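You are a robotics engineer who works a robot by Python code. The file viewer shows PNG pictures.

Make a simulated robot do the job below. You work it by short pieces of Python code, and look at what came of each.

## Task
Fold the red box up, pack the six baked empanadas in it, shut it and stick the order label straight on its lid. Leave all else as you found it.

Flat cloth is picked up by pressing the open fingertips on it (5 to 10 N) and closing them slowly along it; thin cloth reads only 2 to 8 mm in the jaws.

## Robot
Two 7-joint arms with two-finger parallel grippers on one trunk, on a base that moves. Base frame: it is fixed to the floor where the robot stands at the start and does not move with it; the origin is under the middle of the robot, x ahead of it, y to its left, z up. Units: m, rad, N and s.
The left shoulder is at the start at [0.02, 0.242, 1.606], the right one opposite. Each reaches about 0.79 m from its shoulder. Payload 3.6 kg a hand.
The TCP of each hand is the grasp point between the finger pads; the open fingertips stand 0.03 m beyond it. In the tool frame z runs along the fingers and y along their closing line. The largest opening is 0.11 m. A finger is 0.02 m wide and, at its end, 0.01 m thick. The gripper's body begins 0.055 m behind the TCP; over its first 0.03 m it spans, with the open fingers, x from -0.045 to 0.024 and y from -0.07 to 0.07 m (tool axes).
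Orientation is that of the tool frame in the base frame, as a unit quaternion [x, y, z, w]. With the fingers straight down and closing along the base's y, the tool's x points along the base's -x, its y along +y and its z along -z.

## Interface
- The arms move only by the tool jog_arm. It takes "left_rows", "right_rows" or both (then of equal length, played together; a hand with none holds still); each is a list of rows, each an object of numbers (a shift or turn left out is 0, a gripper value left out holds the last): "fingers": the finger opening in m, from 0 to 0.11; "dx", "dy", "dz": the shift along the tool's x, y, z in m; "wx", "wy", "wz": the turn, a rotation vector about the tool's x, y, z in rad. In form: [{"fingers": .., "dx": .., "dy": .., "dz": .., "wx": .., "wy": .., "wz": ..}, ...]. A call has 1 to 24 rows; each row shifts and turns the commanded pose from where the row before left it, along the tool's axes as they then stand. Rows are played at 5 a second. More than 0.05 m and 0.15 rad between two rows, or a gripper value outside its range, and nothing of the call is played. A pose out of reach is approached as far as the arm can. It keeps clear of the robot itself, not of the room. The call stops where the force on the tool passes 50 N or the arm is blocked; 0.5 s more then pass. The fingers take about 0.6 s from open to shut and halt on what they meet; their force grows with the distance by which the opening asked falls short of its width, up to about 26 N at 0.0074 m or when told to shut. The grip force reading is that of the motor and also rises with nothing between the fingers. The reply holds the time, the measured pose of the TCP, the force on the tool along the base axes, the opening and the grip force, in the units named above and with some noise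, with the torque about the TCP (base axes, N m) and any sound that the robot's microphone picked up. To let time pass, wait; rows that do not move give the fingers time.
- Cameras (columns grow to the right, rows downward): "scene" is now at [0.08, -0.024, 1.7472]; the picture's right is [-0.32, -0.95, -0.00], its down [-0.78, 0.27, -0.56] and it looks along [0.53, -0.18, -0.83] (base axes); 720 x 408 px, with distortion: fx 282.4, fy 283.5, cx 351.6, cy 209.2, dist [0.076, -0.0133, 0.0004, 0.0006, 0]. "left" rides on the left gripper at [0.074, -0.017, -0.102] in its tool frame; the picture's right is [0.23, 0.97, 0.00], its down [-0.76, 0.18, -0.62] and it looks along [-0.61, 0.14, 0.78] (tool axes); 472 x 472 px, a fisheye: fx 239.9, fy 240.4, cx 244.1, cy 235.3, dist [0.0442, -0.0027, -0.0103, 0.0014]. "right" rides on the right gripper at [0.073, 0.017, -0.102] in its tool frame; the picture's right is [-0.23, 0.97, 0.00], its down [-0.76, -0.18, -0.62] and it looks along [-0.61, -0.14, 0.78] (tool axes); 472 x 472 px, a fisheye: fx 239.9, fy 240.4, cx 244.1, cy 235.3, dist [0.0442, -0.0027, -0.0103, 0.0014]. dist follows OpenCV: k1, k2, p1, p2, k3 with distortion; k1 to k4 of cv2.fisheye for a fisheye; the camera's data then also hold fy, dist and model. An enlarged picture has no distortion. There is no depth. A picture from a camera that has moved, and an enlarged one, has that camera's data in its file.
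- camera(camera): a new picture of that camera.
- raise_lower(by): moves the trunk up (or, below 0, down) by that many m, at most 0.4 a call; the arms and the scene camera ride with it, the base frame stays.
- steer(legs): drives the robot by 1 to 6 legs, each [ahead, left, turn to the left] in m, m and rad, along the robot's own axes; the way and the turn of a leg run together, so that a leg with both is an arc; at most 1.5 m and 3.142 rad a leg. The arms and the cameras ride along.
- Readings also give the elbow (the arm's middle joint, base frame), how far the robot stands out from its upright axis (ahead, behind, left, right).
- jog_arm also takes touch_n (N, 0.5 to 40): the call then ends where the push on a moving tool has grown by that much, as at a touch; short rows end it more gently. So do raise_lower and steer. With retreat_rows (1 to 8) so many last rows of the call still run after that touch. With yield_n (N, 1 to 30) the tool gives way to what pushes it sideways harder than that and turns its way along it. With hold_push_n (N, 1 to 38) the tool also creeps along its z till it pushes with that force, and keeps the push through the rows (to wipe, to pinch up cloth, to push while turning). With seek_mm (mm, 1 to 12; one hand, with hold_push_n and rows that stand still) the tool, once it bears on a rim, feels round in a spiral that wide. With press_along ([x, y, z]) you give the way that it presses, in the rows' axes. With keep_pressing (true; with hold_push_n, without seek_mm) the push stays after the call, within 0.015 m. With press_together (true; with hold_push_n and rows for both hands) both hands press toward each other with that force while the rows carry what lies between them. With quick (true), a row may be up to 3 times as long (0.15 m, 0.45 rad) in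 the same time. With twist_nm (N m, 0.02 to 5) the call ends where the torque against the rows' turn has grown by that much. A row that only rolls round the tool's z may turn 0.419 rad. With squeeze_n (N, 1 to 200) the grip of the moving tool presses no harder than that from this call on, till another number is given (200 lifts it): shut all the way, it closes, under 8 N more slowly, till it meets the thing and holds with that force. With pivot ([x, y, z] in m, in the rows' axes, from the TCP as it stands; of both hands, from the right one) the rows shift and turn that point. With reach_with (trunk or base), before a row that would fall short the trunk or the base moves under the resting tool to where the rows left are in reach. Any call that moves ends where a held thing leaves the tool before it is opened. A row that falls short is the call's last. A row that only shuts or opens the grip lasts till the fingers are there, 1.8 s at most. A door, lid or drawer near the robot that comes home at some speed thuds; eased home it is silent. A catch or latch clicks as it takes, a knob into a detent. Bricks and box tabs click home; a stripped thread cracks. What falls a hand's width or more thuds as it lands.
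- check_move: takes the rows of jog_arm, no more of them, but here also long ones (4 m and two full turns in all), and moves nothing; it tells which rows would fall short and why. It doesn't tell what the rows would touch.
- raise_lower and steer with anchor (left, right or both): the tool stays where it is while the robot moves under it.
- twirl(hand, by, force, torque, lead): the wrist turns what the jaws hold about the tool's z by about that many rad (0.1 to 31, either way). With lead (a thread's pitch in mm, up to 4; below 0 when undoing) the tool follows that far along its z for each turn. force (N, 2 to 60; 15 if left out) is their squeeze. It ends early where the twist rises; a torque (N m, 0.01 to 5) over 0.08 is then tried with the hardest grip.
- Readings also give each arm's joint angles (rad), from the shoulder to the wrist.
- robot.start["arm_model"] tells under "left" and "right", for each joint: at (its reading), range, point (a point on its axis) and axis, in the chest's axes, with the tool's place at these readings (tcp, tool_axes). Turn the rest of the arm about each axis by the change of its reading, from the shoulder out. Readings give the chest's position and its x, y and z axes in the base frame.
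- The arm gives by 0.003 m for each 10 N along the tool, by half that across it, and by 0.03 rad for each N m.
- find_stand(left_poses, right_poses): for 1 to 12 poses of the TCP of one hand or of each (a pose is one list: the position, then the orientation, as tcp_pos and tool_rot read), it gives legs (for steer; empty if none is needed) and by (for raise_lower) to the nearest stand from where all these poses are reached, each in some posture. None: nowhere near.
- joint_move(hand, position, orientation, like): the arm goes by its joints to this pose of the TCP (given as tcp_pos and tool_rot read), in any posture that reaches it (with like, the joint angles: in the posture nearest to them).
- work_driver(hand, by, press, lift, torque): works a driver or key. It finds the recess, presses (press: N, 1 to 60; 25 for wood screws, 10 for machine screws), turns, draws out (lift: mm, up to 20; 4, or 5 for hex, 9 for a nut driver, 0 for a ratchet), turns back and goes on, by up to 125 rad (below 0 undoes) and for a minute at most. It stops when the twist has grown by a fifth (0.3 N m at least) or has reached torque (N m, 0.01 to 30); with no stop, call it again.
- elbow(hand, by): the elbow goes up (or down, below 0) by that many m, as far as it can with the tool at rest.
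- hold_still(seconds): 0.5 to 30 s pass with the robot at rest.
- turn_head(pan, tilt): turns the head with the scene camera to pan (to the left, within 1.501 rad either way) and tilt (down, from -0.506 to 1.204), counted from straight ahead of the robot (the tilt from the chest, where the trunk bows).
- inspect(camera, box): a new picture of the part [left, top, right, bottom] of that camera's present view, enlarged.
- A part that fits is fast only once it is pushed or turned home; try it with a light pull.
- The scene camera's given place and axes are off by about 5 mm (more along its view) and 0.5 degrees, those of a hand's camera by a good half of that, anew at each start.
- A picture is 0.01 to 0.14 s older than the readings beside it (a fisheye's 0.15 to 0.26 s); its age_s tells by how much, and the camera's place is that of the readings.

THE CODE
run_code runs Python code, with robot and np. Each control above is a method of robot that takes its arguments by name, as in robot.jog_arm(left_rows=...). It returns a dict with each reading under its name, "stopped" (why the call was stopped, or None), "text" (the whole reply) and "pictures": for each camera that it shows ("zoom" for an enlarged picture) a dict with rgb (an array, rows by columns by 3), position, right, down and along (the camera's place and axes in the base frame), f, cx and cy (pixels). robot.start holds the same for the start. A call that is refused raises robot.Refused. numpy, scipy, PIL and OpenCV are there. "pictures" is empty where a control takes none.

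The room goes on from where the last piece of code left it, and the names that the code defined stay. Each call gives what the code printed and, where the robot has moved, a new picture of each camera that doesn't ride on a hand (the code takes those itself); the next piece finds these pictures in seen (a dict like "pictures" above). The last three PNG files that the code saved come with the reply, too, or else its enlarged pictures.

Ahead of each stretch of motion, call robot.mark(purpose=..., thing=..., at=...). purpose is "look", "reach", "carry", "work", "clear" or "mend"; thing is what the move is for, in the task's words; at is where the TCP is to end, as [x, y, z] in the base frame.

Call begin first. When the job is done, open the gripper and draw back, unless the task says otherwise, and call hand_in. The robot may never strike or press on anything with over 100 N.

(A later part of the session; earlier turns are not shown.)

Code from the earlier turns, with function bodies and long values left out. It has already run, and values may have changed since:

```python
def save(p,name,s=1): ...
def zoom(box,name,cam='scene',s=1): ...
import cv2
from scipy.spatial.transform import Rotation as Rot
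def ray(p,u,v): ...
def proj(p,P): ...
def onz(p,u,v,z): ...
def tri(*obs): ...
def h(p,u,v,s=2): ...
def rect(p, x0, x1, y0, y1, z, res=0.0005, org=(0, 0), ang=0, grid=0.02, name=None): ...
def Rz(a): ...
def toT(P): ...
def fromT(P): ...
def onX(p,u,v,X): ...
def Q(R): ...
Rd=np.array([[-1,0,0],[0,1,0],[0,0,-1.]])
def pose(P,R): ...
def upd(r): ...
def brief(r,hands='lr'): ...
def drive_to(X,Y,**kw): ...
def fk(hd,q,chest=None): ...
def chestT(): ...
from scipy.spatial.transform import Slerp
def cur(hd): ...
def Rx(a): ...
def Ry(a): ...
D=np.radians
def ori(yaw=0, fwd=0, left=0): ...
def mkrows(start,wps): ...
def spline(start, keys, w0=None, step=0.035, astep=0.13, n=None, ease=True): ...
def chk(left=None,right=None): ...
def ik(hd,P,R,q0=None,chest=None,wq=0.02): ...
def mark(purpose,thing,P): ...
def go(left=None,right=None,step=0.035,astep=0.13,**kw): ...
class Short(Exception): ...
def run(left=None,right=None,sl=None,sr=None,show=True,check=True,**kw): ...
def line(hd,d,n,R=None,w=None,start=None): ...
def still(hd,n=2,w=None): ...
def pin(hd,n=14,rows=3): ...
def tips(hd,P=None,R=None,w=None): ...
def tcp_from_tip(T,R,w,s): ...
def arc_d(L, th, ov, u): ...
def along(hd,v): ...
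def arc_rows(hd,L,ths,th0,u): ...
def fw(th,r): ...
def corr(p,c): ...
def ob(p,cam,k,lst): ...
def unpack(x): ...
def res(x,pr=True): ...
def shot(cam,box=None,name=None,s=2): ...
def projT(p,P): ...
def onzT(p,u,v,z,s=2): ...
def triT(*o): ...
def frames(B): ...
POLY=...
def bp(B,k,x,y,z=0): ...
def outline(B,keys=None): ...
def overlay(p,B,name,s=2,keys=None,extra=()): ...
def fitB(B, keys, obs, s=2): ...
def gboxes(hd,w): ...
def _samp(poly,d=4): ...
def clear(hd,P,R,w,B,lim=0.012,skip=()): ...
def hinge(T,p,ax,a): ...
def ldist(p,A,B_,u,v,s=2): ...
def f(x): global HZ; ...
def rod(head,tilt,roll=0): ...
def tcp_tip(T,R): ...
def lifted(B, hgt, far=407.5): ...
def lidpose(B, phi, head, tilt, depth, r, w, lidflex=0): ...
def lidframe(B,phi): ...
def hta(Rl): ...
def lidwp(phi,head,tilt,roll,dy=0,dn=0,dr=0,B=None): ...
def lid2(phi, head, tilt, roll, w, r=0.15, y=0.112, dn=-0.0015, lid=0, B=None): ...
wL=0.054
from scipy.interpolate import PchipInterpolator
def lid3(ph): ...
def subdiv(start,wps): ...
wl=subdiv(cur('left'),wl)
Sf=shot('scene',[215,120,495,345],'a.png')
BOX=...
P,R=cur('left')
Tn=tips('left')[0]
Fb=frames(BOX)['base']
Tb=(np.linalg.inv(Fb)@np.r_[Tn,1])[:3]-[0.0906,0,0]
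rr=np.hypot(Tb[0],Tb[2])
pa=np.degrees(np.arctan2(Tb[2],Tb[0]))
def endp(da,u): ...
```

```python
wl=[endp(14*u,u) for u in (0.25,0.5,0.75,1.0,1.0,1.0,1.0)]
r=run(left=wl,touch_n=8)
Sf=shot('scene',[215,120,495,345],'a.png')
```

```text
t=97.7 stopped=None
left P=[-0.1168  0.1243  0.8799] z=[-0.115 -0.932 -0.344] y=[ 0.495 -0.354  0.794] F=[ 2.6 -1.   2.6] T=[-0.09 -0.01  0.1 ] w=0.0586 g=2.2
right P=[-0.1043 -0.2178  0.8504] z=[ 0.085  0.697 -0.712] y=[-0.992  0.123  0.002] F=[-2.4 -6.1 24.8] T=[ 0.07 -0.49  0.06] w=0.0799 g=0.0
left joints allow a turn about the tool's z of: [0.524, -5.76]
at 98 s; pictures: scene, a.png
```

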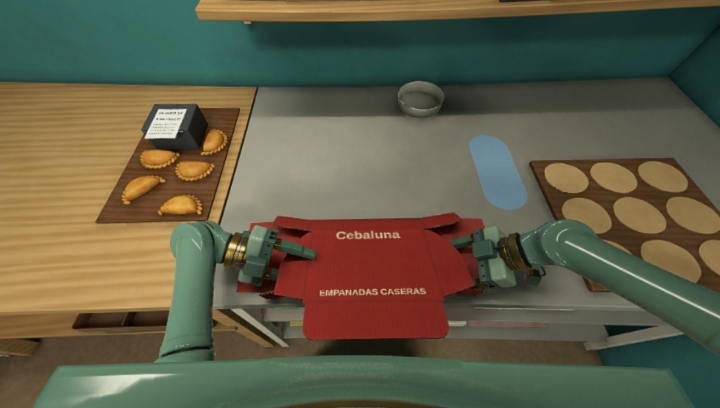

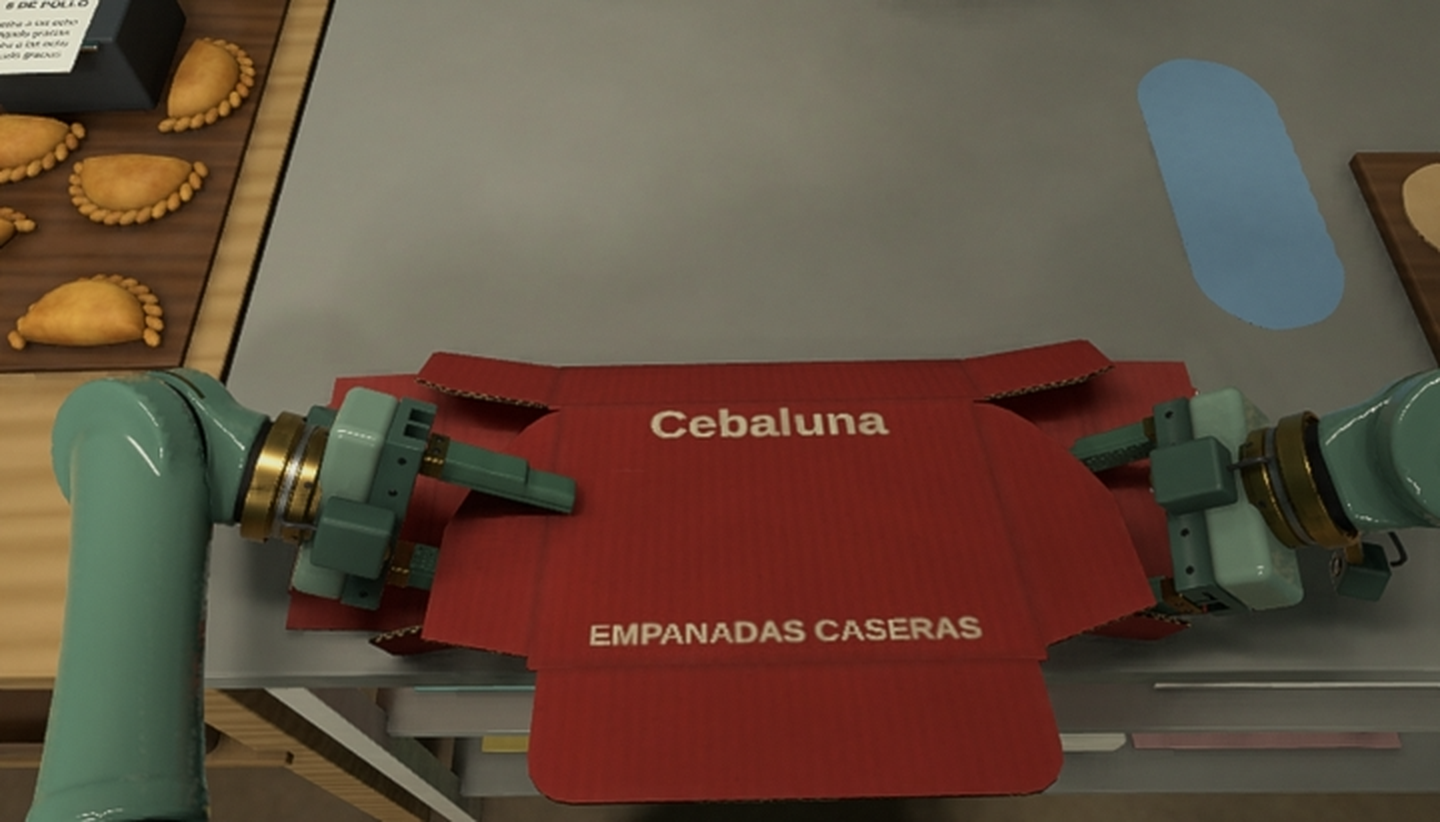

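```python
mark('clear','lid of the red box (let it come up)',lid3(70)[0])
wl=[endp(9,0.65),endp(3,0.2)]+[lid3(a) for a in list(np.linspace(130,73,11))+[70]]
wl=subdiv(cur('left'),wl)
r=run(left=wl)
Sf=shot('scene',[215,60,495,305],'a.png');L6=shot('left',None,'c.png')
```

```text
t=101.6 stopped=None
left P=[0.0459 0.1127 0.9684] z=[ 0.147 -0.971  0.188] y=[ 0.956  0.091 -0.277] F=[0.1 0.4 0. ] T=[ 0.01 -0.01 -0.03] w=0.0544 g=0.0
right P=[-0.1043 -0.2178  0.8504] z=[ 0.085  0.697 -0.712] y=[-0.992  0.123  0.002] F=[-2.9 -6.5 24.7] T=[ 0.08 -0.42  0.11] w=0.0799 g=0.0
left joints allow a turn about the tool's z of: [2.618, -4.189]
at 102 s; pictures: scene, a.png, c.png
```

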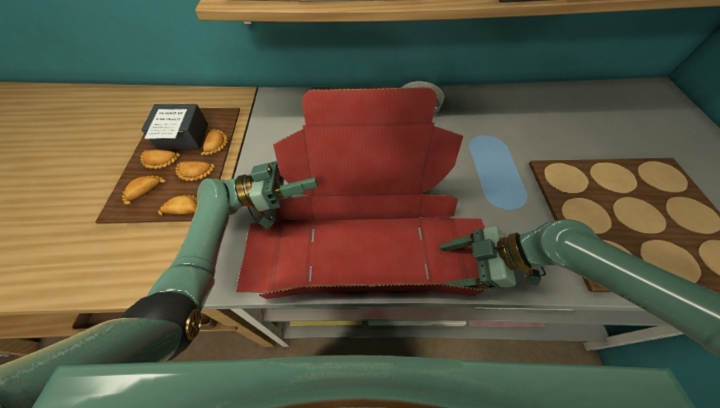

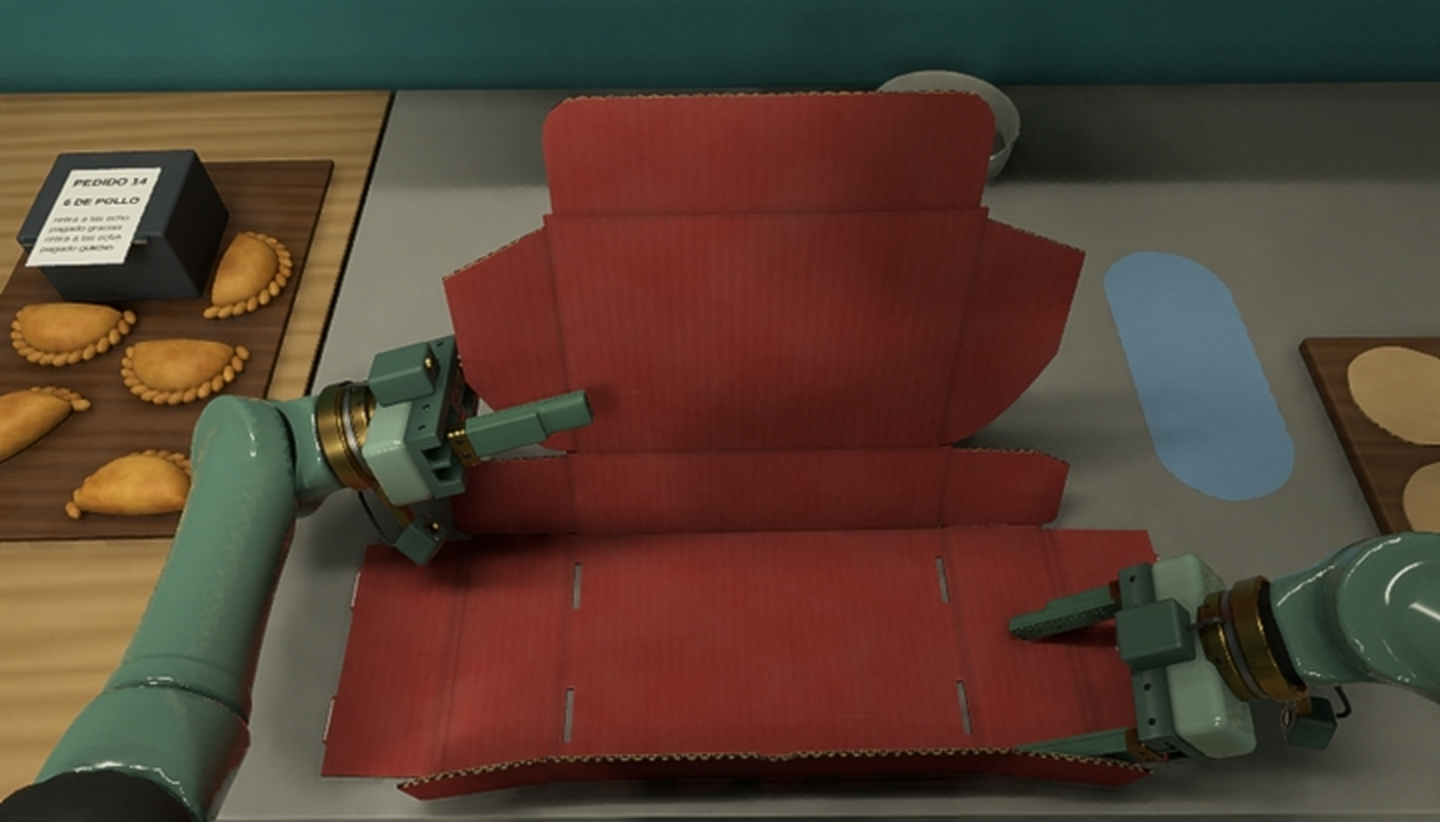

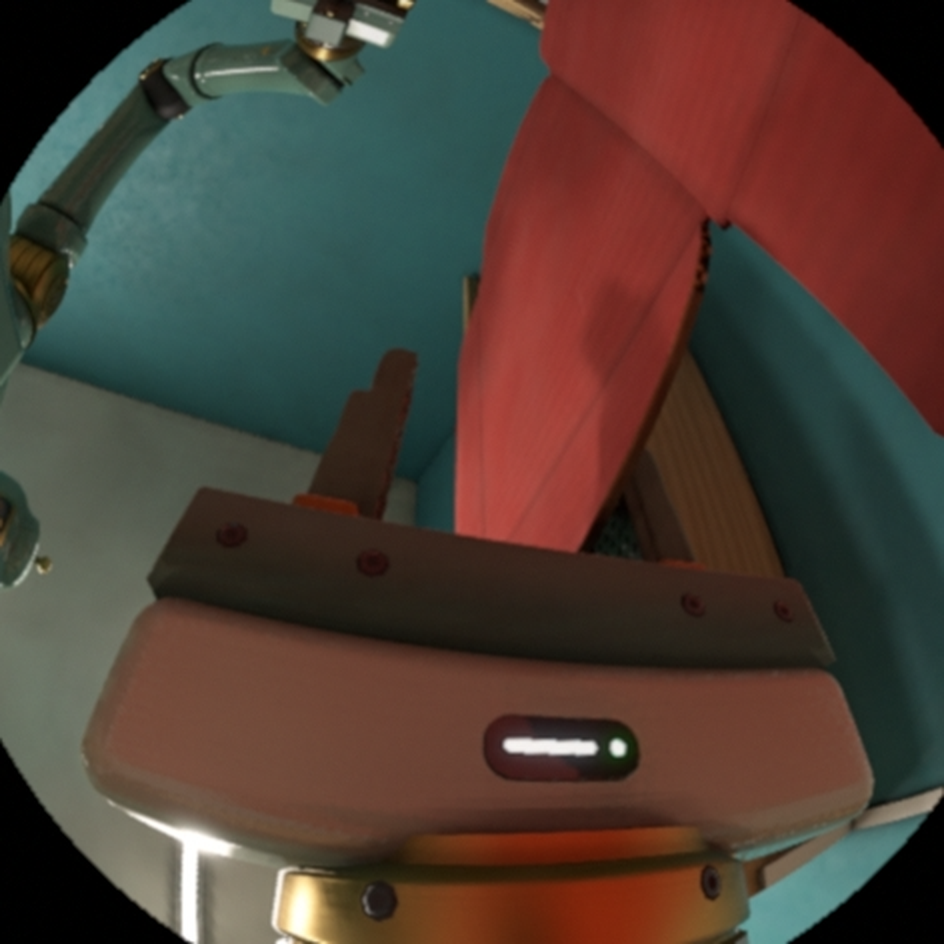

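```python
BOX=fitB(dict(BOX,back=70,lid=5),['x','y','yaw','back','lid','dL','eBR','front','eFL'],[(Sf,'t2L',-85.4,288.6,1.5,321,773),(Sf,'t2L',85.4,288.6,1.5,367,546),(Sf,'t2R',85.4,-288.6,1.5,1146,531),(Sf,'dR',312.5,-190,0,1085,252),(Sf,'eBR',145.7,-221.5,0,1069,464),(Sf,'lid',341,126.7,0,544,215),(Sf,'lid',341,-126.7,0,988,208),(Sf,'dL',312.5,190,0,443,278),(Sf,'eFL',-145.7,221.5,0,398,786),(Sf,'back',163.3,-135,0,952,447),(L6,'back',163.3,135,0,724,224),(Sf,'front',-163.3,135,0,535,754)])
print(clear('left',*cur('left'),wL,BOX,0.015))
r_=robot.hold_still(seconds=1.0);upd(r_);brief(r_,'l')
```

```text
{'x': -0.0629, 'y': -0.0262, 'yaw': 0.0127, 'back': 67.9527, 'lid': 7.3156, 'dL': 16.6428, 'eBR': -1.5834, 'front': 84.22, 'eFL': -8.7595} res [-0.6  0.6 -0.2 -0.9  0.1  0.5 -1.   0.6 -0.6  0.4  1.3  0.5 -1.   0.9  0.9 -0.2 -0.3  0.  -0.5  0.3 -0.5  1.4  2.7  0.2]
[(-1.0, 'tipp', 'dL'), (-1.0, 'tipp', 'lid'), (-0.2, 'finp', 'dL'), (1.5, 'finp', 'lid'), (6.2, 'body', 'dL'), (9.2, 'carp', 'dL'), (13.6, 'pack', 'dL')]
t=102.6 stopped=None
left P=[0.0457 0.1126 0.9684] z=[ 0.147 -0.971  0.188] y=[ 0.956  0.091 -0.277] F=[ 0.3 -0.4 -0.1] T=[-0.01  0.06  0.02] w=0.0544 g=0.2
at 103 s; pictures: scene
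```

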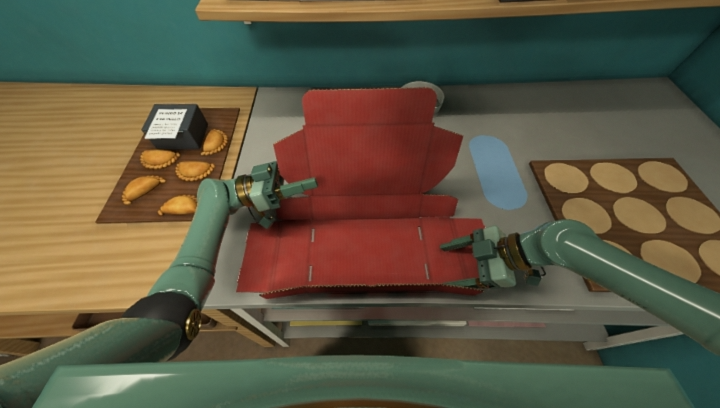

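```python
def panelpose(B,k,T,d,x,off=0.0):
    # tip centre T (mm, in the panel's flat frame), finger direction d, tool x
    F=frames(B)[k];z=np.array(d,float);z/=np.linalg.norm(z);x=np.array(x,float);x-=z*(x@z);x/=np.linalg.norm(x)
    R=F[:3,:3]@np.array([x,np.cross(z,x),z]).T
    return (F@np.r_[np.array(T)/1000,1])[:3]-R[:,2]*(0.03+off),R
Bu=dict(BOX,back=90,lid=7.3,eBR=-1.6)
ca,sa=np.cos(D(28)),np.sin(D(28))
def earpose(B,psi,off=0): return panelpose(dict(B,eBR=psi),'eBR',[90.6+17,-135-43,0],[-ca,sa,0],[-sa,-ca,0],off)
q=None
for psi in (-2,20,45,70,90):
    p,R=earpose(Bu,psi);q,err,el=ik('right',p,R,q);print(psi,p,R[:,2].round(2),q.round(2),round(err,4),el.round(2),clear('right',p,R,0.003,dict(Bu,eBR=psi),0.02,skip=('eBR',)))
Pr,Rr_=cur('right');p1,R1e=earpose(Bu,-2);
K=[(Pr+[0.004,-0.012,0.02],Rr_,0.078),(p1+[-0.055,-0.07,0.04],R1e,0.05),(p1+[-0.004,-0.055,0.045],R1e,0.04),(p1,R1e,0.036)]
for wp in spline((Pr,Rr_),K,0.08,0.025): print(wp[0],clear('right',*wp,Bu,0.01))
chk(left=[lid3(92)[:2]],right=[k[:2] for k in K]+[earpose(Bu,45),earpose(Bu,90)])
```

```text
-2 [ 0.0321 -0.2171  0.8652] [-0.02  0.47 -0.88] [ 0.78  0.65 -0.97  1.26  1.84 -1.44 -0.88] 0.0 [-0.22 -0.41  1.1 ] [(0.7, 'pack', 'dR'), (10.8, 'tipp', 'sR'), (10.9, 'tipm', 'sR'), (13.5, 'tipm', 'table'), (13.5, 'tipp', 'table'), (18.7, 'body', 'dR')]
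20 [ 0.0105 -0.2139  0.8652] [ 0.15  0.44 -0.88] [ 0.64  0.76 -0.93  1.54  1.58 -1.21 -0.42] 0.0 [-0.26 -0.44  1.1 ] [(0.7, 'pack', 'dR'), (10.8, 'tipm', 'sR'), (10.8, 'tipp', 'sR'), (13.5, 'tipm', 'table'), (13.5, 'tipp', 'table'), (18.4, 'wrist', 'dR'), (18.7, 'body', 'dR')]
45 [-0.0105 -0.2009  0.8652] [ 0.33  0.34 -0.88] [ 0.45  0.76 -0.82  1.77  1.16 -1.19  0.23] 0.0 [-0.3  -0.44  1.07] [(7.6, 'pack', 'dR'), (10.9, 'tipm', 'sR'), (10.9, 'tipp', 'sR'), (13.5, 'tipm', 'table'), (13.5, 'tipp', 'table')]
70 [-0.024  -0.1803  0.8652] [ 0.44  0.17 -0.88] [ 0.3   0.6  -0.72  1.9   0.81 -1.42  0.84] 0.0 [-0.33 -0.4   1.04] [(6.7, 'cam', 'eFR'), (10.8, 'tipm', 'sR'), (10.8, 'tipp', 'sR'), (11.4, 'tipp', 'base'), (13.5, 'tipm', 'table'), (13.5, 'tipp', 'table'), (18.8, 'tipm', 'base')]
90 [-0.0277 -0.1608  0.8652] [ 0.47  0.01 -0.88] [ 0.23  0.41 -0.66  1.9   0.61 -1.66  1.22] 0.0 [-0.34 -0.35  1.01] [(3.1, 'cam', 'front'), (4.3, 'cam', 'eFR'), (10.8, 'tipm', 'base'), (10.8, 'tipm', 'sR'), (10.9, 'tipp', 'base'), (11.6, 'tipp', 'sR'), (13.5, 'tipm', 'table'), (13.5, 'tipp', 'table')]
[-0.1025 -0.2248  0.8633] [(1.7, 'finp', 'eFR'), (7.0, 'tipp', 'eFR'), (8.8, 'carp', 'eFR')]
[-0.0957 -0.2377  0.8771] []
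[-0.0816 -0.2542  0.8872] []
[-0.0625 -0.2706  0.8954] []
[-0.0412 -0.2829  0.9015] []
[-0.0204 -0.287   0.9056] []
[ 0.0064 -0.2826  0.9085] []
[ 0.0269 -0.274   0.9101] []
[ 0.0299 -0.2627  0.9065] []
[ 0.0314 -0.2457  0.8929] []
[ 0.032  -0.2277  0.8757] [(5.3, 'pack', 'dR')]
[ 0.0321 -0.2171  0.8652] [(0.7, 'pack', 'dR')]
every row is in reach
at 103 s; pictures: scene
```

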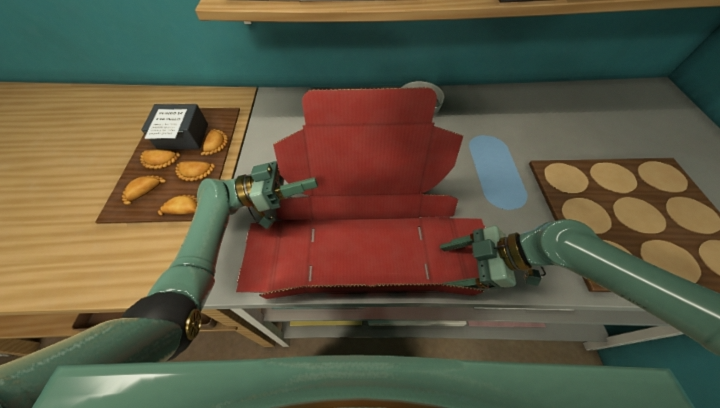

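```python
best=[]
for angd in (16,20,24,28):
  for u in (16,22,28):
    for yy in (50,56,62,68):
        ca,sa=np.cos(D(angd)),np.sin(D(angd));m=[]
        for psi in (-2,15,70,80,90):
            p,R=panelpose(dict(Bu,eBR=psi),'eBR',[90.6+u,-135-yy,0],[-ca,sa,0],[-sa,-ca,0])
            c=[x for x in clear('right',p,R,0.003,dict(Bu,eBR=psi),0.02,skip=('eBR','sR','base','t1R','t2R','sL','t1L','t2L','dL','eBL','eFL','tuck')) if x[2]!='table'];m.append(c[0] if c else (20,'',''))
        best.append((min(m),angd,u,yy))
for b in sorted(best,reverse=True)[:14]: print(b)
```

```text
((17.6, 'pack', 'dR'), 28, 28, 68)
((15.8, 'pack', 'dR'), 24, 16, 68)
((14.0, 'cam', 'eFR'), 28, 22, 68)
((13.3, 'pack', 'dR'), 24, 22, 68)
((12.7, 'cam', 'eFR'), 28, 22, 62)
((12.1, 'pack', 'dR'), 28, 28, 62)
((10.9, 'pack', 'dR'), 24, 28, 68)
((10.3, 'pack', 'dR'), 24, 16, 62)
((9.3, 'pack', 'dR'), 28, 22, 56)
((8.5, 'cam', 'eFR'), 28, 16, 68)
((7.9, 'pack', 'dR'), 24, 22, 62)
((7.5, 'pack', 'dR'), 20, 16, 68)
((6.8, 'cam', 'eFR'), 28, 16, 62)
((6.7, 'pack', 'dR'), 28, 28, 56)
at 103 s; pictures: none, as the robot has not moved
```

```python
ca,sa=np.cos(D(25)),np.sin(D(25))
def earpose(B,psi,off=0): return panelpose(dict(B,eBR=psi),'eBR',[90.6+17,-135-63,0],[-ca,sa,0],[-sa,-ca,0],off)
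p1,R1e=earpose(Bu,-2)
K=[(Pr+[0.004,-0.014,0.02],Rr_,0.078),(p1+[-0.055,-0.055,0.04],R1e,0.05),(p1+[-0.004,-0.042,0.042],R1e,0.04),(p1,R1e,0.036)]
wr=spline((Pr,Rr_),K,0.08,0.025)
print([clear('right',*wp,Bu,0.006) for wp in wr])
mark('reach','right back ear of the red box',p1)
wl=subdiv(cur('left'),[lid3(a) for a in (74,80,86,90,92)])
r=run(left=wl,right=wr)
Sf=shot('scene',[215,60,495,305],'a.png');R6=shot('right',[100,60,400,300],'c.png')
```

```text
[[(1.8, 'finp', 'eFR')], [], [], [], [], [], [], [], [], [], []]
t=105.9 stopped=None
left P=[-0.011   0.1176  0.9724] z=[-0.046 -0.996  0.071] y=[ 0.99  -0.036  0.139] F=[-0.7 -0.3 -0.6] T=[0.02 0.01 0.  ] w=0.0547 g=0.2
right P=[ 0.0324 -0.2337  0.854 ] z=[-0.035  0.416 -0.909] y=[-0.999 -0.047  0.016] F=[0.1 0.1 0.8] T=[-0.02 -0.01  0.01] w=0.0368 g=0.1
left joints allow a turn about the tool's z of: [2.443, -4.538]
right joints allow a turn about the tool's z of: [4.014, -2.094]
at 106 s; pictures: scene, a.png, c.png
```

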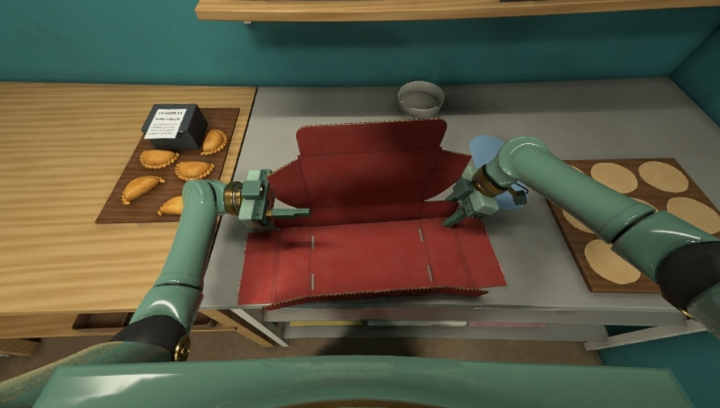

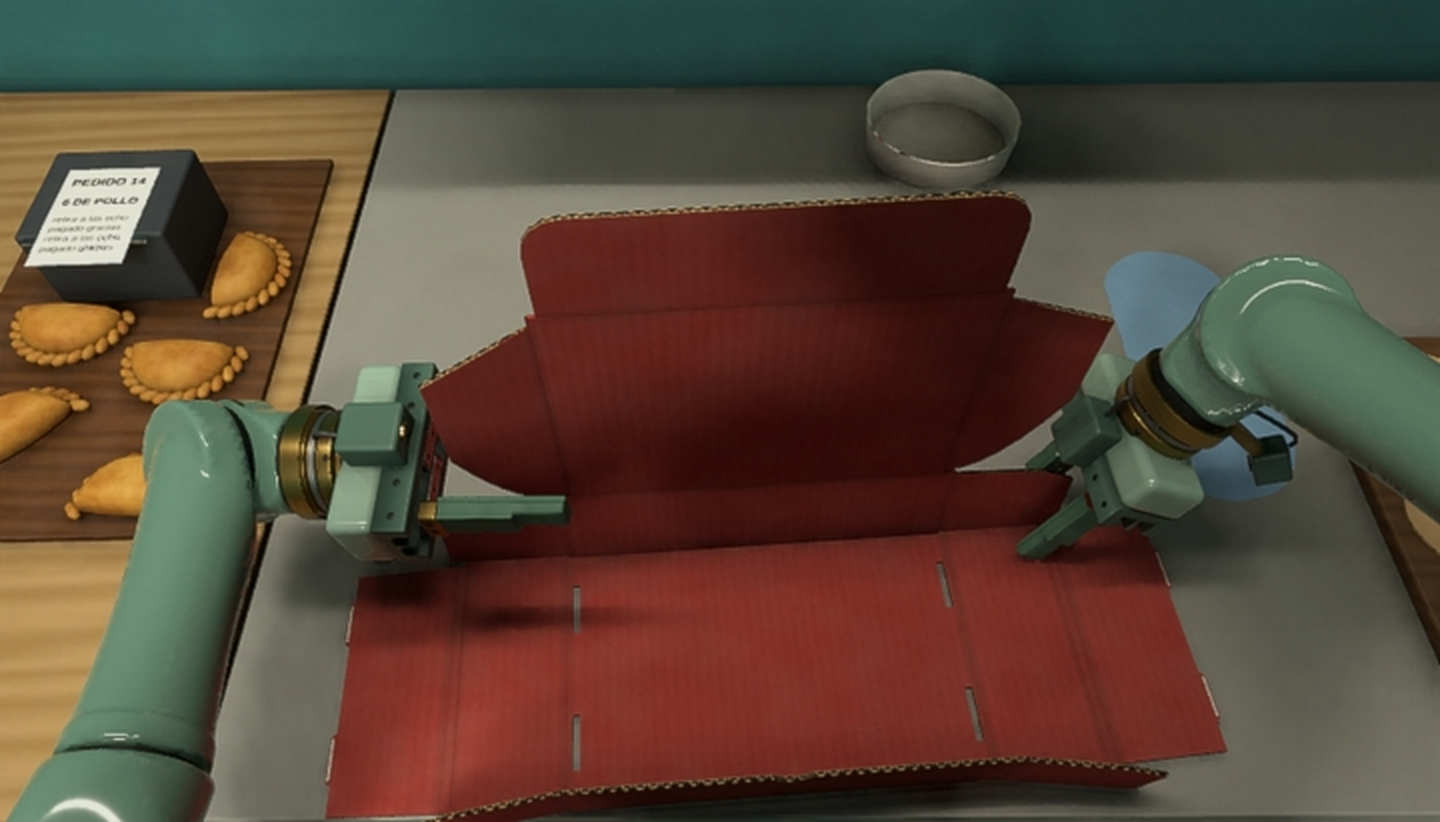

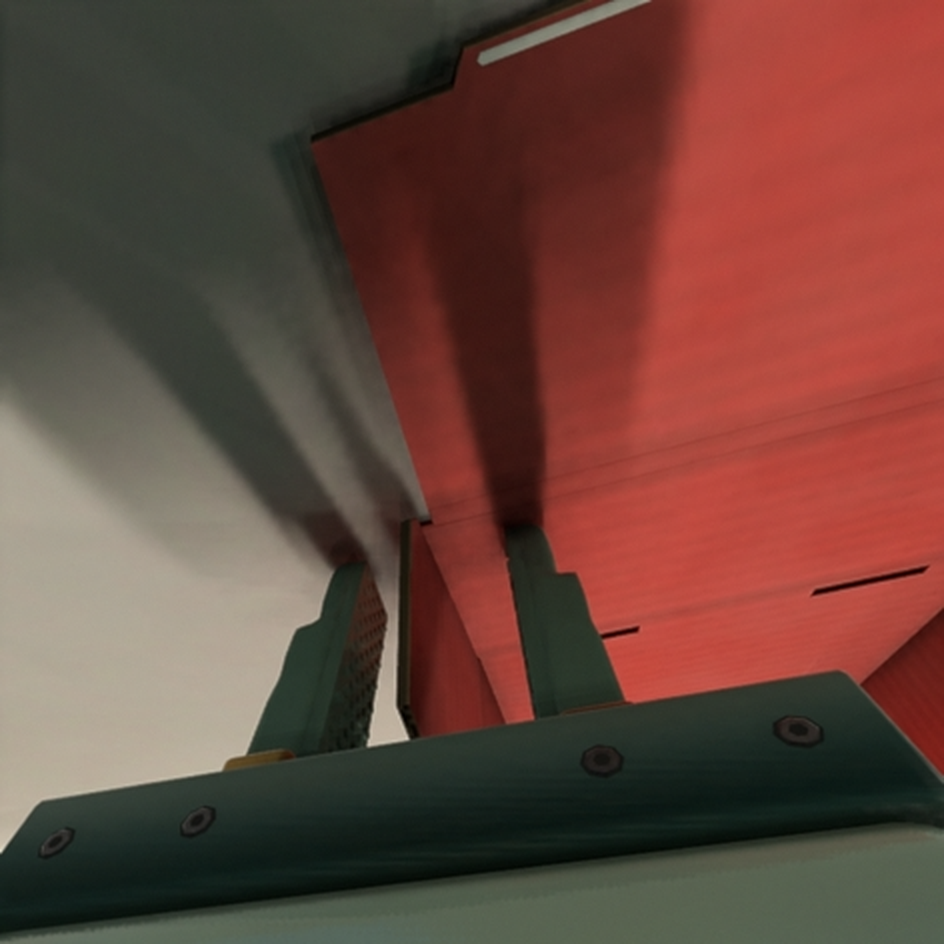

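```python
BOX=fitB(dict(BOX,back=88,lid=7),['x','y','yaw','back','lid','dL','eBR','front'],[(Sf,'t2L',85.4,288.6,1.5,359,579),(Sf,'t2R',-85.4,-288.6,1.5,1226,750),(Sf,'dR',312.5,-190,0,1113,321),(Sf,'lid',341,126.7,0,526,317),(Sf,'lid',341,-126.7,0,1015,289),(Sf,'dL',312.5,190,0,421,386),(Sf,'eFR',-145.7,-221.5,0,1167,774),(Sf,'back',163.3,-135,0,955,471),(R6,'t2R',85.4,-288.6,1.5,312,141),(R6,'eBR',145.7,-221.5,0,404,706),(Sf,'base',-48,131.3,1.5,577,742),(Sf,'base',-48,-131.3,1.5,974,713),(Sf,'base',48,131.3,1.5,577,608)])
p1,R1e=earpose(BOX,BOX['eBR']);print(p1,R1e[:,2],clear('right',p1,R1e,0.02,BOX,0.012),clear('left',*cur('left'),wL,BOX,0.012))
```

```text
{'x': -0.0728, 'y': -0.0321, 'yaw': 0.0714, 'back': 83.9496, 'lid': 8.1041, 'dL': 15.6965, 'eBR': -1.1975, 'front': 80.1681} res [ 1.  -0.9  0.9 -0.3  0.6 -0.9  2.5  0.5  0.2  0.5  1.3 -0.3  1.2 -0.2  1.  -0.6  1.   0.9  0.5  4.3  1.2 -0.5  0.8 -0.6  1.1  0.4]
[ 0.0389 -0.2353  0.8655] [-0.1342  0.414  -0.9003] [(8.5, 'finm', 'eBR'), (8.5, 'finp', 'eBR'), (8.5, 'tipm', 'eBR'), (8.5, 'tipp', 'eBR'), (11.6, 'tipm', 'table')] [(-1.9, 'tipp', 'lid'), (-0.6, 'tipp', 'dL'), (0.6, 'cam', 'eBL'), (2.6, 'finp', 'dL'), (6.0, 'finp', 'lid'), (10.2, 'body', 'dL')]
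at 106 s; pictures: none, as the robot has not moved
```

```python
mark('reach','right back ear of the red box',p1)
wr=line('right',p1-cur('right')[0],2,R=R1e,w=0.028)+[(p1,R1e,0.012),(p1,R1e,0.0),(p1,R1e,0.0)]
r=run(right=wr)
H=bp(BOX,'base',90.6,-135)
def withH(B,H,yaw): 
    c=H-Rz(yaw)@np.array([0.0906,-0.135,0]);return dict(B,x=c[0],y=c[1],yaw=yaw)
wr=[]
for u in np.linspace(0,1,14)[1:]:
    b=withH(dict(BOX,back=BOX['back']+(90-BOX['back'])*min(1,2*u)),H,BOX['yaw']+(0.005-BOX['yaw'])*u)
    wr.append(earpose(b,BOX['eBR']+(90-BOX['eBR'])*u))
mark('work','right back ear of the red box',wr[-1][0])
r=run(right=subdiv((p1,R1e),wr)+[wr[-1]]*2,sr=(p1,R1e))
Sf=shot('scene',[215,60,495,305],'a.png');R6=shot('right',None,'c.png')
```

```text
t=107.8 stopped=None
left P=[-0.0109  0.1177  0.972 ] z=[-0.045 -0.996  0.073] y=[ 0.99  -0.034  0.139] F=[ 0.7  0.5 -0.5] T=[ 0.02 -0.03  0.01] w=0.0547 g=0.2
right P=[ 0.0378 -0.2348  0.866 ] z=[-0.137  0.413 -0.9  ] y=[-0.99  -0.089  0.11 ] F=[ 0.1 -0.2  1.5] T=[-0.04 -0.04 -0.02] w=0.0021 g=26.5
right joints allow a turn about the tool's z of: [4.014, -2.094]
t=111.2 stopped=None
left P=[-0.0111  0.1178  0.9721] z=[-0.046 -0.996  0.071] y=[ 0.99  -0.036  0.139] F=[ 0.5 -0.3  0. ] T=[-0.03 -0.   -0.01] w=0.0547 g=0.1
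right P=[-0.0487 -0.1588  0.868 ] z=[ 0.423  0.003 -0.906] y=[-0.008  1.    -0.001] F=[-1.1 -1.3  0.3] T=[ 0.04  0.02 -0.01] w=0.0021 g=25.9
right joints allow a turn about the tool's z of: [2.269, -5.411]
at 111 s; pictures: scene, a.png, c.png
```

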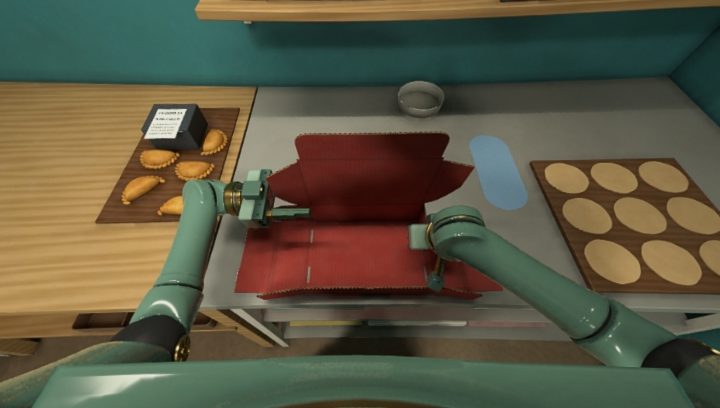

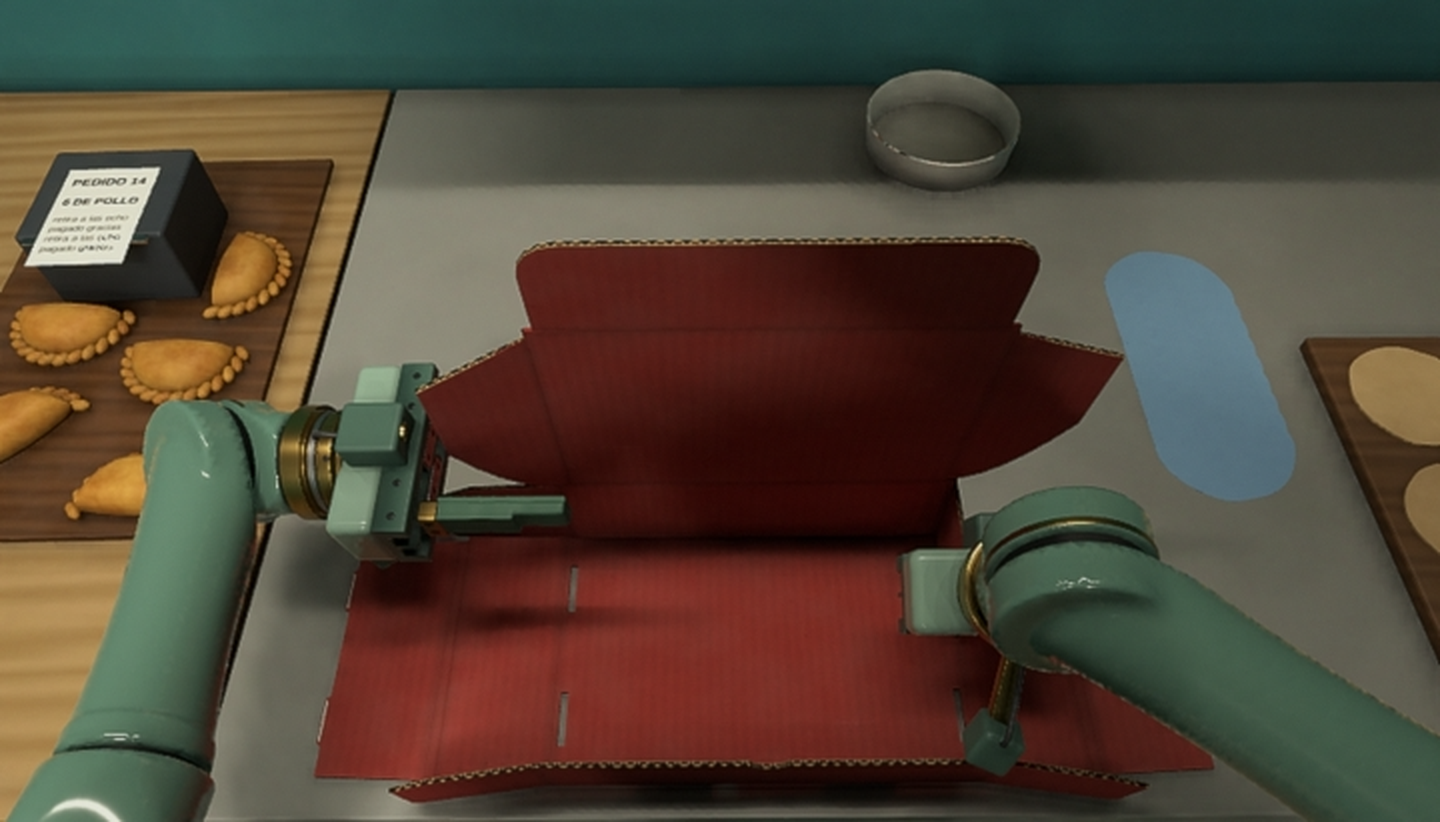

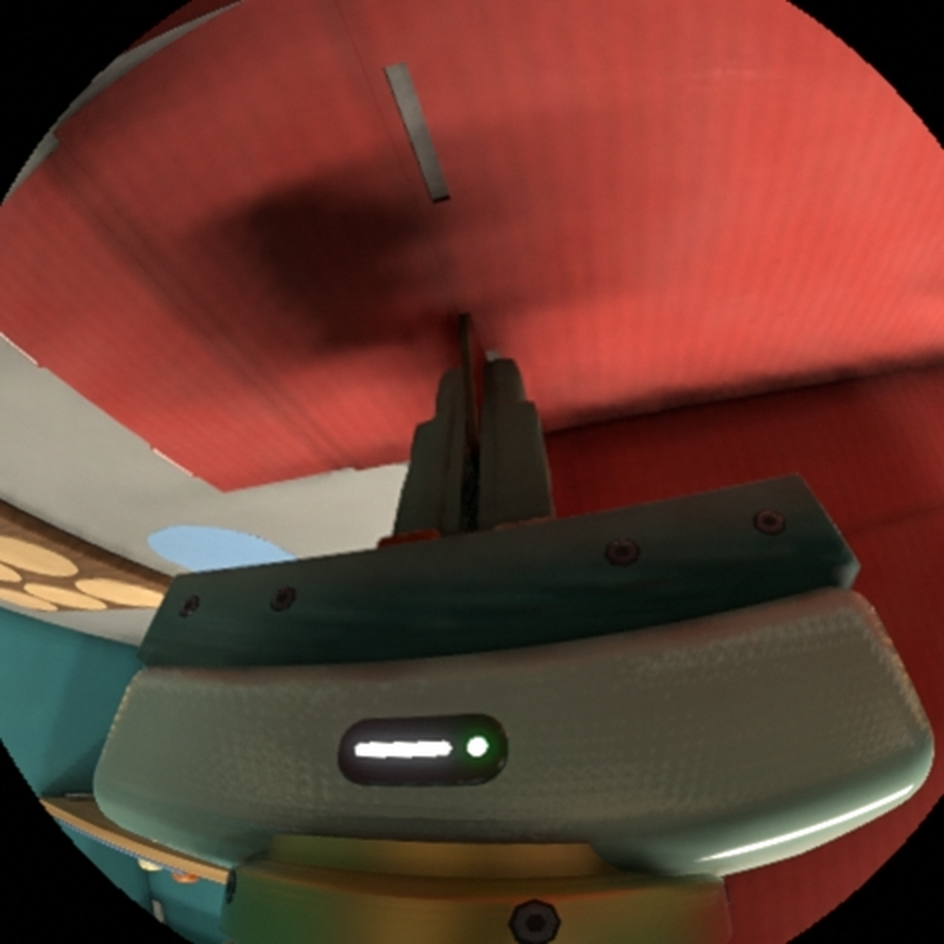

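```python
mark('work','right back ear of the red box (hold it down)',cur('right')[0])
pin('right',24,3)
Sf=shot('scene',[215,60,495,305],'a.png');R6=shot('right',None,'c.png')
```

```text
t=112.0 stopped=None
left P=[-0.0125  0.1196  0.9721] z=[-0.047 -0.996  0.073] y=[ 0.989 -0.036  0.141] F=[ 0.2 -1.4 -0.2] T=[-0.04 -0.01  0.02] w=0.0547 g=0.0
right P=[-0.0489 -0.1601  0.8648] z=[ 0.44   0.002 -0.898] y=[-0.004  1.    -0.   ] F=[-1.1 -0.4 22.4] T=[-0.04 -0.03  0.04] w=0.0022 g=26.2
right joints allow a turn about the tool's z of: [2.269, -5.411]
at 112 s; pictures: scene, a.png, c.png
```

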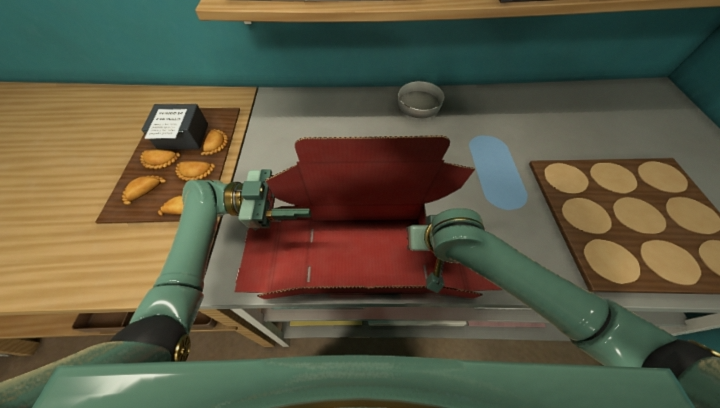

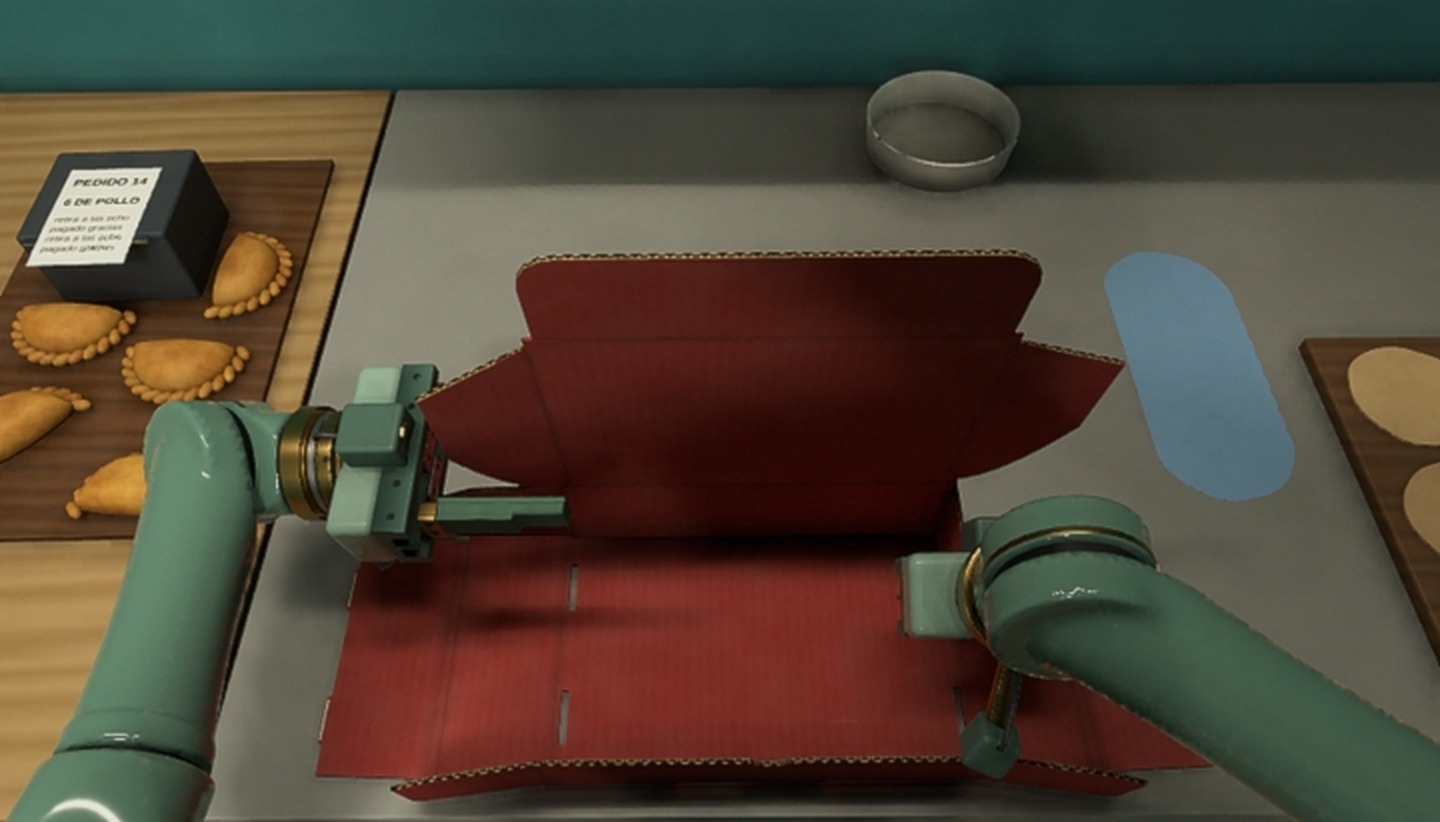

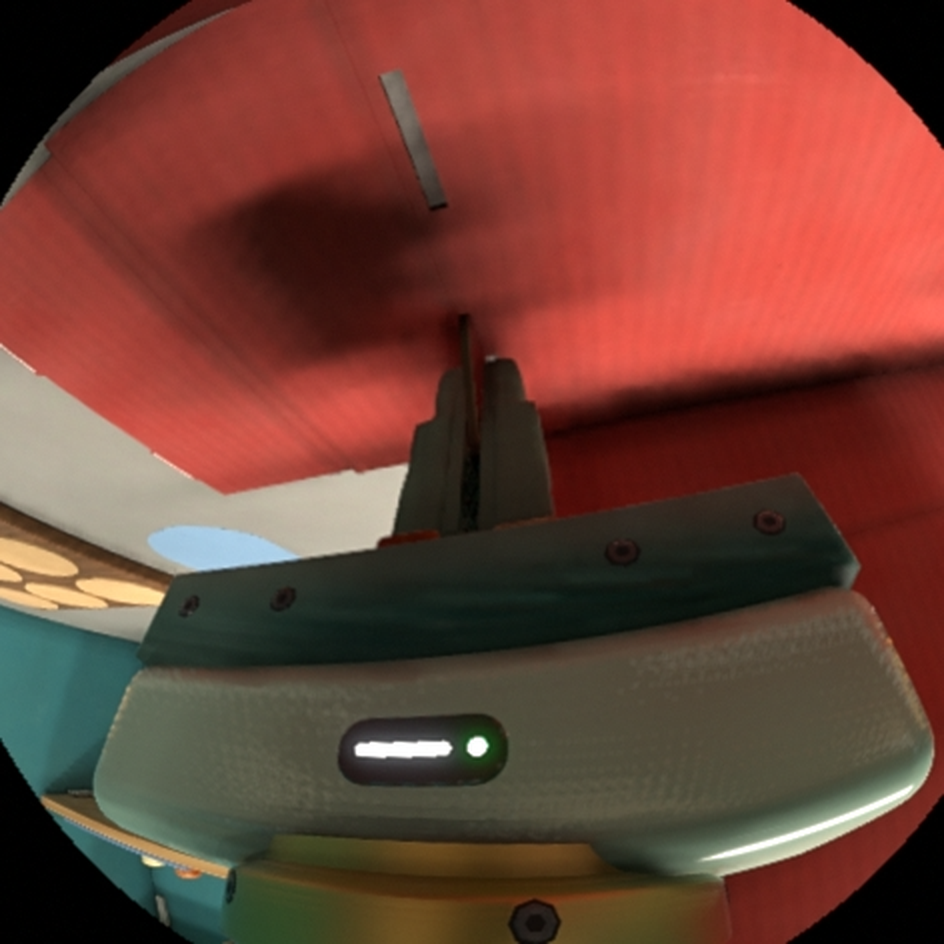

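```python
BOX=fitB(dict(BOX,back=91,lid=8,eBR=90,front=84),['x','y','yaw','back','lid','dL','eBR','front','eFL','eFR'],[(Sf,'t2L',-85.4,288.6,1.5,316,774),(Sf,'dR',312.5,-190,0,1125,362),(Sf,'lid',341,126.7,0,523,340),(Sf,'lid',341,-126.7,0,1023,334),(Sf,'dL',312.5,190,0,418,400),(Sf,'eFR',-145.7,-221.5,0,1144,783),(Sf,'eFL',-145.7,221.5,0,392,788),(Sf,'back',163.3,-135,0,958,480),(R6,'t2R',85.4,-288.6,1.5,226,493),(R6,'base',-66,-131.3,1.5,390,73),(R6,'base',-30,-131.3,1.5,437,207),(Sf,'base',-48,131.3,1.5,564,716),(Sf,'base',48,131.3,1.5,574,587),(Sf,'front',-163.3,135,0,541,761),(R6,'eBR',94,-217,0,463,316)])
def leanR(az,ln,yaw,B=None):
    a=np.array([-np.sin(D(az)),np.cos(D(az)),0]);return Rz((B or BOX)['yaw'])@Rot.from_rotvec(a*D(ln)).as_matrix()@Rz(D(yaw))@Rd
def gpts(hd,w,keys):
    G=gboxes(hd,w);out=[]
    for k in keys:
        lo,hi=G[k]
        for x in (lo[0],hi[0]):
            for y in (lo[1],hi[1]):
                out+=[[x,y,z] for z in np.linspace(lo[2],hi[2],13)]
    return np.array(out)
def touchpose(hd,B,k,X,Y,R,w=0.0,side=-1,gap=0.0,Zw=None,keys=('tipp','tipm','finp','finm')):
    # tip centre over (X,Y) of panel k, fingers just touching its outer (side=-1) or inner (+1) face
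    F=frames(B)[k];n=F[:3,2]*side;T=(F@np.array([X/1000,Y/1000,0,1]))[:3];P=T-0.03*R[:,2]
    g=(np.linalg.inv(F)@np.c_[gpts(hd,w,keys)@R.T+P,np.ones(52*len(keys))].T).T
    c=np.array(POLY[k],np.float32);ins=np.array([cv2.pointPolygonTest(c,(float(a*1000),float(b*1000)),False)>=0 for a,b in g[:,:2]])
    return P+n*(0.0015+gap-(g[ins,2]*side).min()),R
EK=PchipInterpolator([-10,45,90,130,170],np.array([(80,33,-90),(122,30,-52),(150,25,-15),(168,21,-3),(175,19,0)]))
def earBL(psi,gap=0,r=60,u=22): return touchpose('left',dict(BOX,eBL=psi),'eBL',90.6+u,135+r,leanR(*EK(psi)),gap=gap)
q=None
for psi in (-5,15,30,45,65,90,115,140,164):
    p,R=earBL(psi);q,err,el=ik('left',p,R,q);print(psi,p,q.round(2),round(err,4),el.round(2),clear('left',p,R,0.0,dict(BOX,eBL=psi),0.012))
```

```text
{'x': -0.0662, 'y': -0.026, 'yaw': 0.0105, 'back': 90.7975, 'lid': 7.8294, 'dL': 15.7898, 'eBR': 88.8251, 'front': 83.6592, 'eFL': -7.2697, 'eFR': -9.3147} res [ 1.4  2.1  1.   0.2  3.2  0.1  1.1  0.   1.8 -0.4  3.5 -0.2  2.3  0.   1.   0.7 -0.1 -0.2  3.1 -0.4  3.8 -0.1  1.9  1.4  1.3  1.3 -0.6 -0.1  0.1  0.3]
-5 [0.0481 0.1845 0.8692] [ 0.59  0.25 -0.25  1.16  1.54 -1.94 -0.72] 0.0 [-0.23  0.31  1.04] [(0.1, 'finm', 'eBL'), (6.5, 'tipm', 'eBL')]
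15 [0.0206 0.1881 0.8692] [ 0.38  0.27 -0.19  1.46  1.43 -1.84 -0.5 ] 0.0 [-0.28  0.32  1.01] [(0.2, 'finm', 'eBL'), (5.9, 'tipm', 'eBL')]
30 [0.0007 0.1845 0.8692] [ 0.26  0.26 -0.17  1.64  1.29 -1.78 -0.32] 0.0 [-0.32  0.32  1.  ] [(0.0, 'finm', 'eBL'), (5.1, 'tipm', 'eBL')]
45 [-0.0167  0.1764  0.8693] [ 0.16  0.21 -0.15  1.77  1.14 -1.75 -0.13] 0.0 [-0.35  0.31  0.99] [(0.0, 'finm', 'eBL'), (4.3, 'tipm', 'eBL')]
65 [-0.0356  0.1588  0.8695] [ 0.06  0.09 -0.15  1.89  0.9  -1.76  0.16] 0.0 [-0.38  0.27  0.98] [(0.0, 'finm', 'eBL'), (3.4, 'tipm', 'eBL')]
90 [-0.0485  0.1307  0.8701] [ 0.   -0.09 -0.18  1.94  0.6  -1.78  0.46] 0.0 [-0.4   0.21  0.98] [(0.1, 'finm', 'eBL'), (2.5, 'tipm', 'eBL'), (11.7, 'tipp', 'eBL')]
115 [-0.0489  0.1009  0.8706] [ 0.01 -0.2  -0.24  1.89  0.39 -1.8   0.65] 0.0 [-0.4   0.18  0.99] [(0.4, 'finm', 'eBL'), (1.0, 'tipm', 'eBL'), (9.1, 'tipp', 'eBL')]
140 [-0.0373  0.0747  0.8711] [ 0.07 -0.28 -0.28  1.79  0.27 -1.82  0.75] 0.0 [-0.38  0.15  0.99] [(1.1, 'tipm', 'eBL'), (2.2, 'finm', 'eBL'), (6.6, 'tipp', 'eBL')]
164 [-0.0159  0.0565  0.8716] [ 0.15 -0.33 -0.27  1.67  0.22 -1.82  0.81] 0.0 [-0.35  0.14  1.  ] [(0.7, 'tipm', 'eBL'), (3.2, 'tipp', 'eBL'), (3.7, 'pack', 'lid'), (5.1, 'finm', 'eBL'), (7.8, 'pack', 'dL'), (9.7, 'finp', 'eBL'), (10.9, 'wrist2', 'dL'), (11.8, 'body', 'dL')]
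at 112 s; pictures: none, as the robot has not moved
```

```python
EK=PchipInterpolator([-10,45,90,130,170],np.array([(80,33,-90),(122,30,-55),(150,26,-20),(165,24,-8),(172,24,-5)]))
Pl,Rl_=cur('left');pe,Re=earBL(-5,gap=0.008)
K=[(Pl+[0.002,0.045,0],Rl_,0.054),(Pl+[0.008,0.095,-0.004],Rl_,0.04),(pe+[0.002,0.03,0.05],Slerp([0,1],Rot.from_matrix([Rl_,Re]))(0.75).as_matrix(),0.0),(pe,Re,0.0)]
w1=spline((Pl,Rl_),K,0.054,0.03)
for wp in w1: print(wp[0],round(wp[2],3),clear('left',*wp,dict(BOX,eBL=-3),0.008))
w2=[earBL(a) for a in list(np.linspace(2,150,15))+[158,164]]
print(clear('left',*w2[-1],0,dict(BOX,eBL=164),0.012))
chk(left=[k[:2] for k in K]+w2)
```

```text
[-0.0121  0.1359  0.9721] 0.054 [(3.1, 'tipp', 'dL'), (3.1, 'tipp', 'lid')]
[-0.0106  0.1629  0.9721] 0.054 []
[-0.0081  0.1961  0.9708] 0.047 []
[-0.0042  0.2146  0.9679] 0.04 []
[0.0028 0.2145 0.9643] 0.034 []
[0.0131 0.2145 0.9597] 0.028 []
[0.0251 0.2144 0.954 ] 0.023 []
[0.0373 0.2144 0.9472] 0.017 []
[0.0479 0.2142 0.9391] 0.011 []
[0.0553 0.2141 0.9296] 0.005 []
[0.058  0.2138 0.9188] 0.0 []
[0.0578 0.2053 0.9012] 0.0 []
[0.0569 0.1914 0.8807] 0.0 []
[0.056  0.1839 0.8694] 0.0 []
[(0.4, 'tipm', 'eBL'), (2.5, 'tipp', 'eBL'), (7.3, 'finm', 'eBL'), (7.8, 'pack', 'lid'), (10.5, 'finp', 'eBL'), (11.6, 'pack', 'dL')]
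every row is in reach
at 112 s; pictures: scene
```

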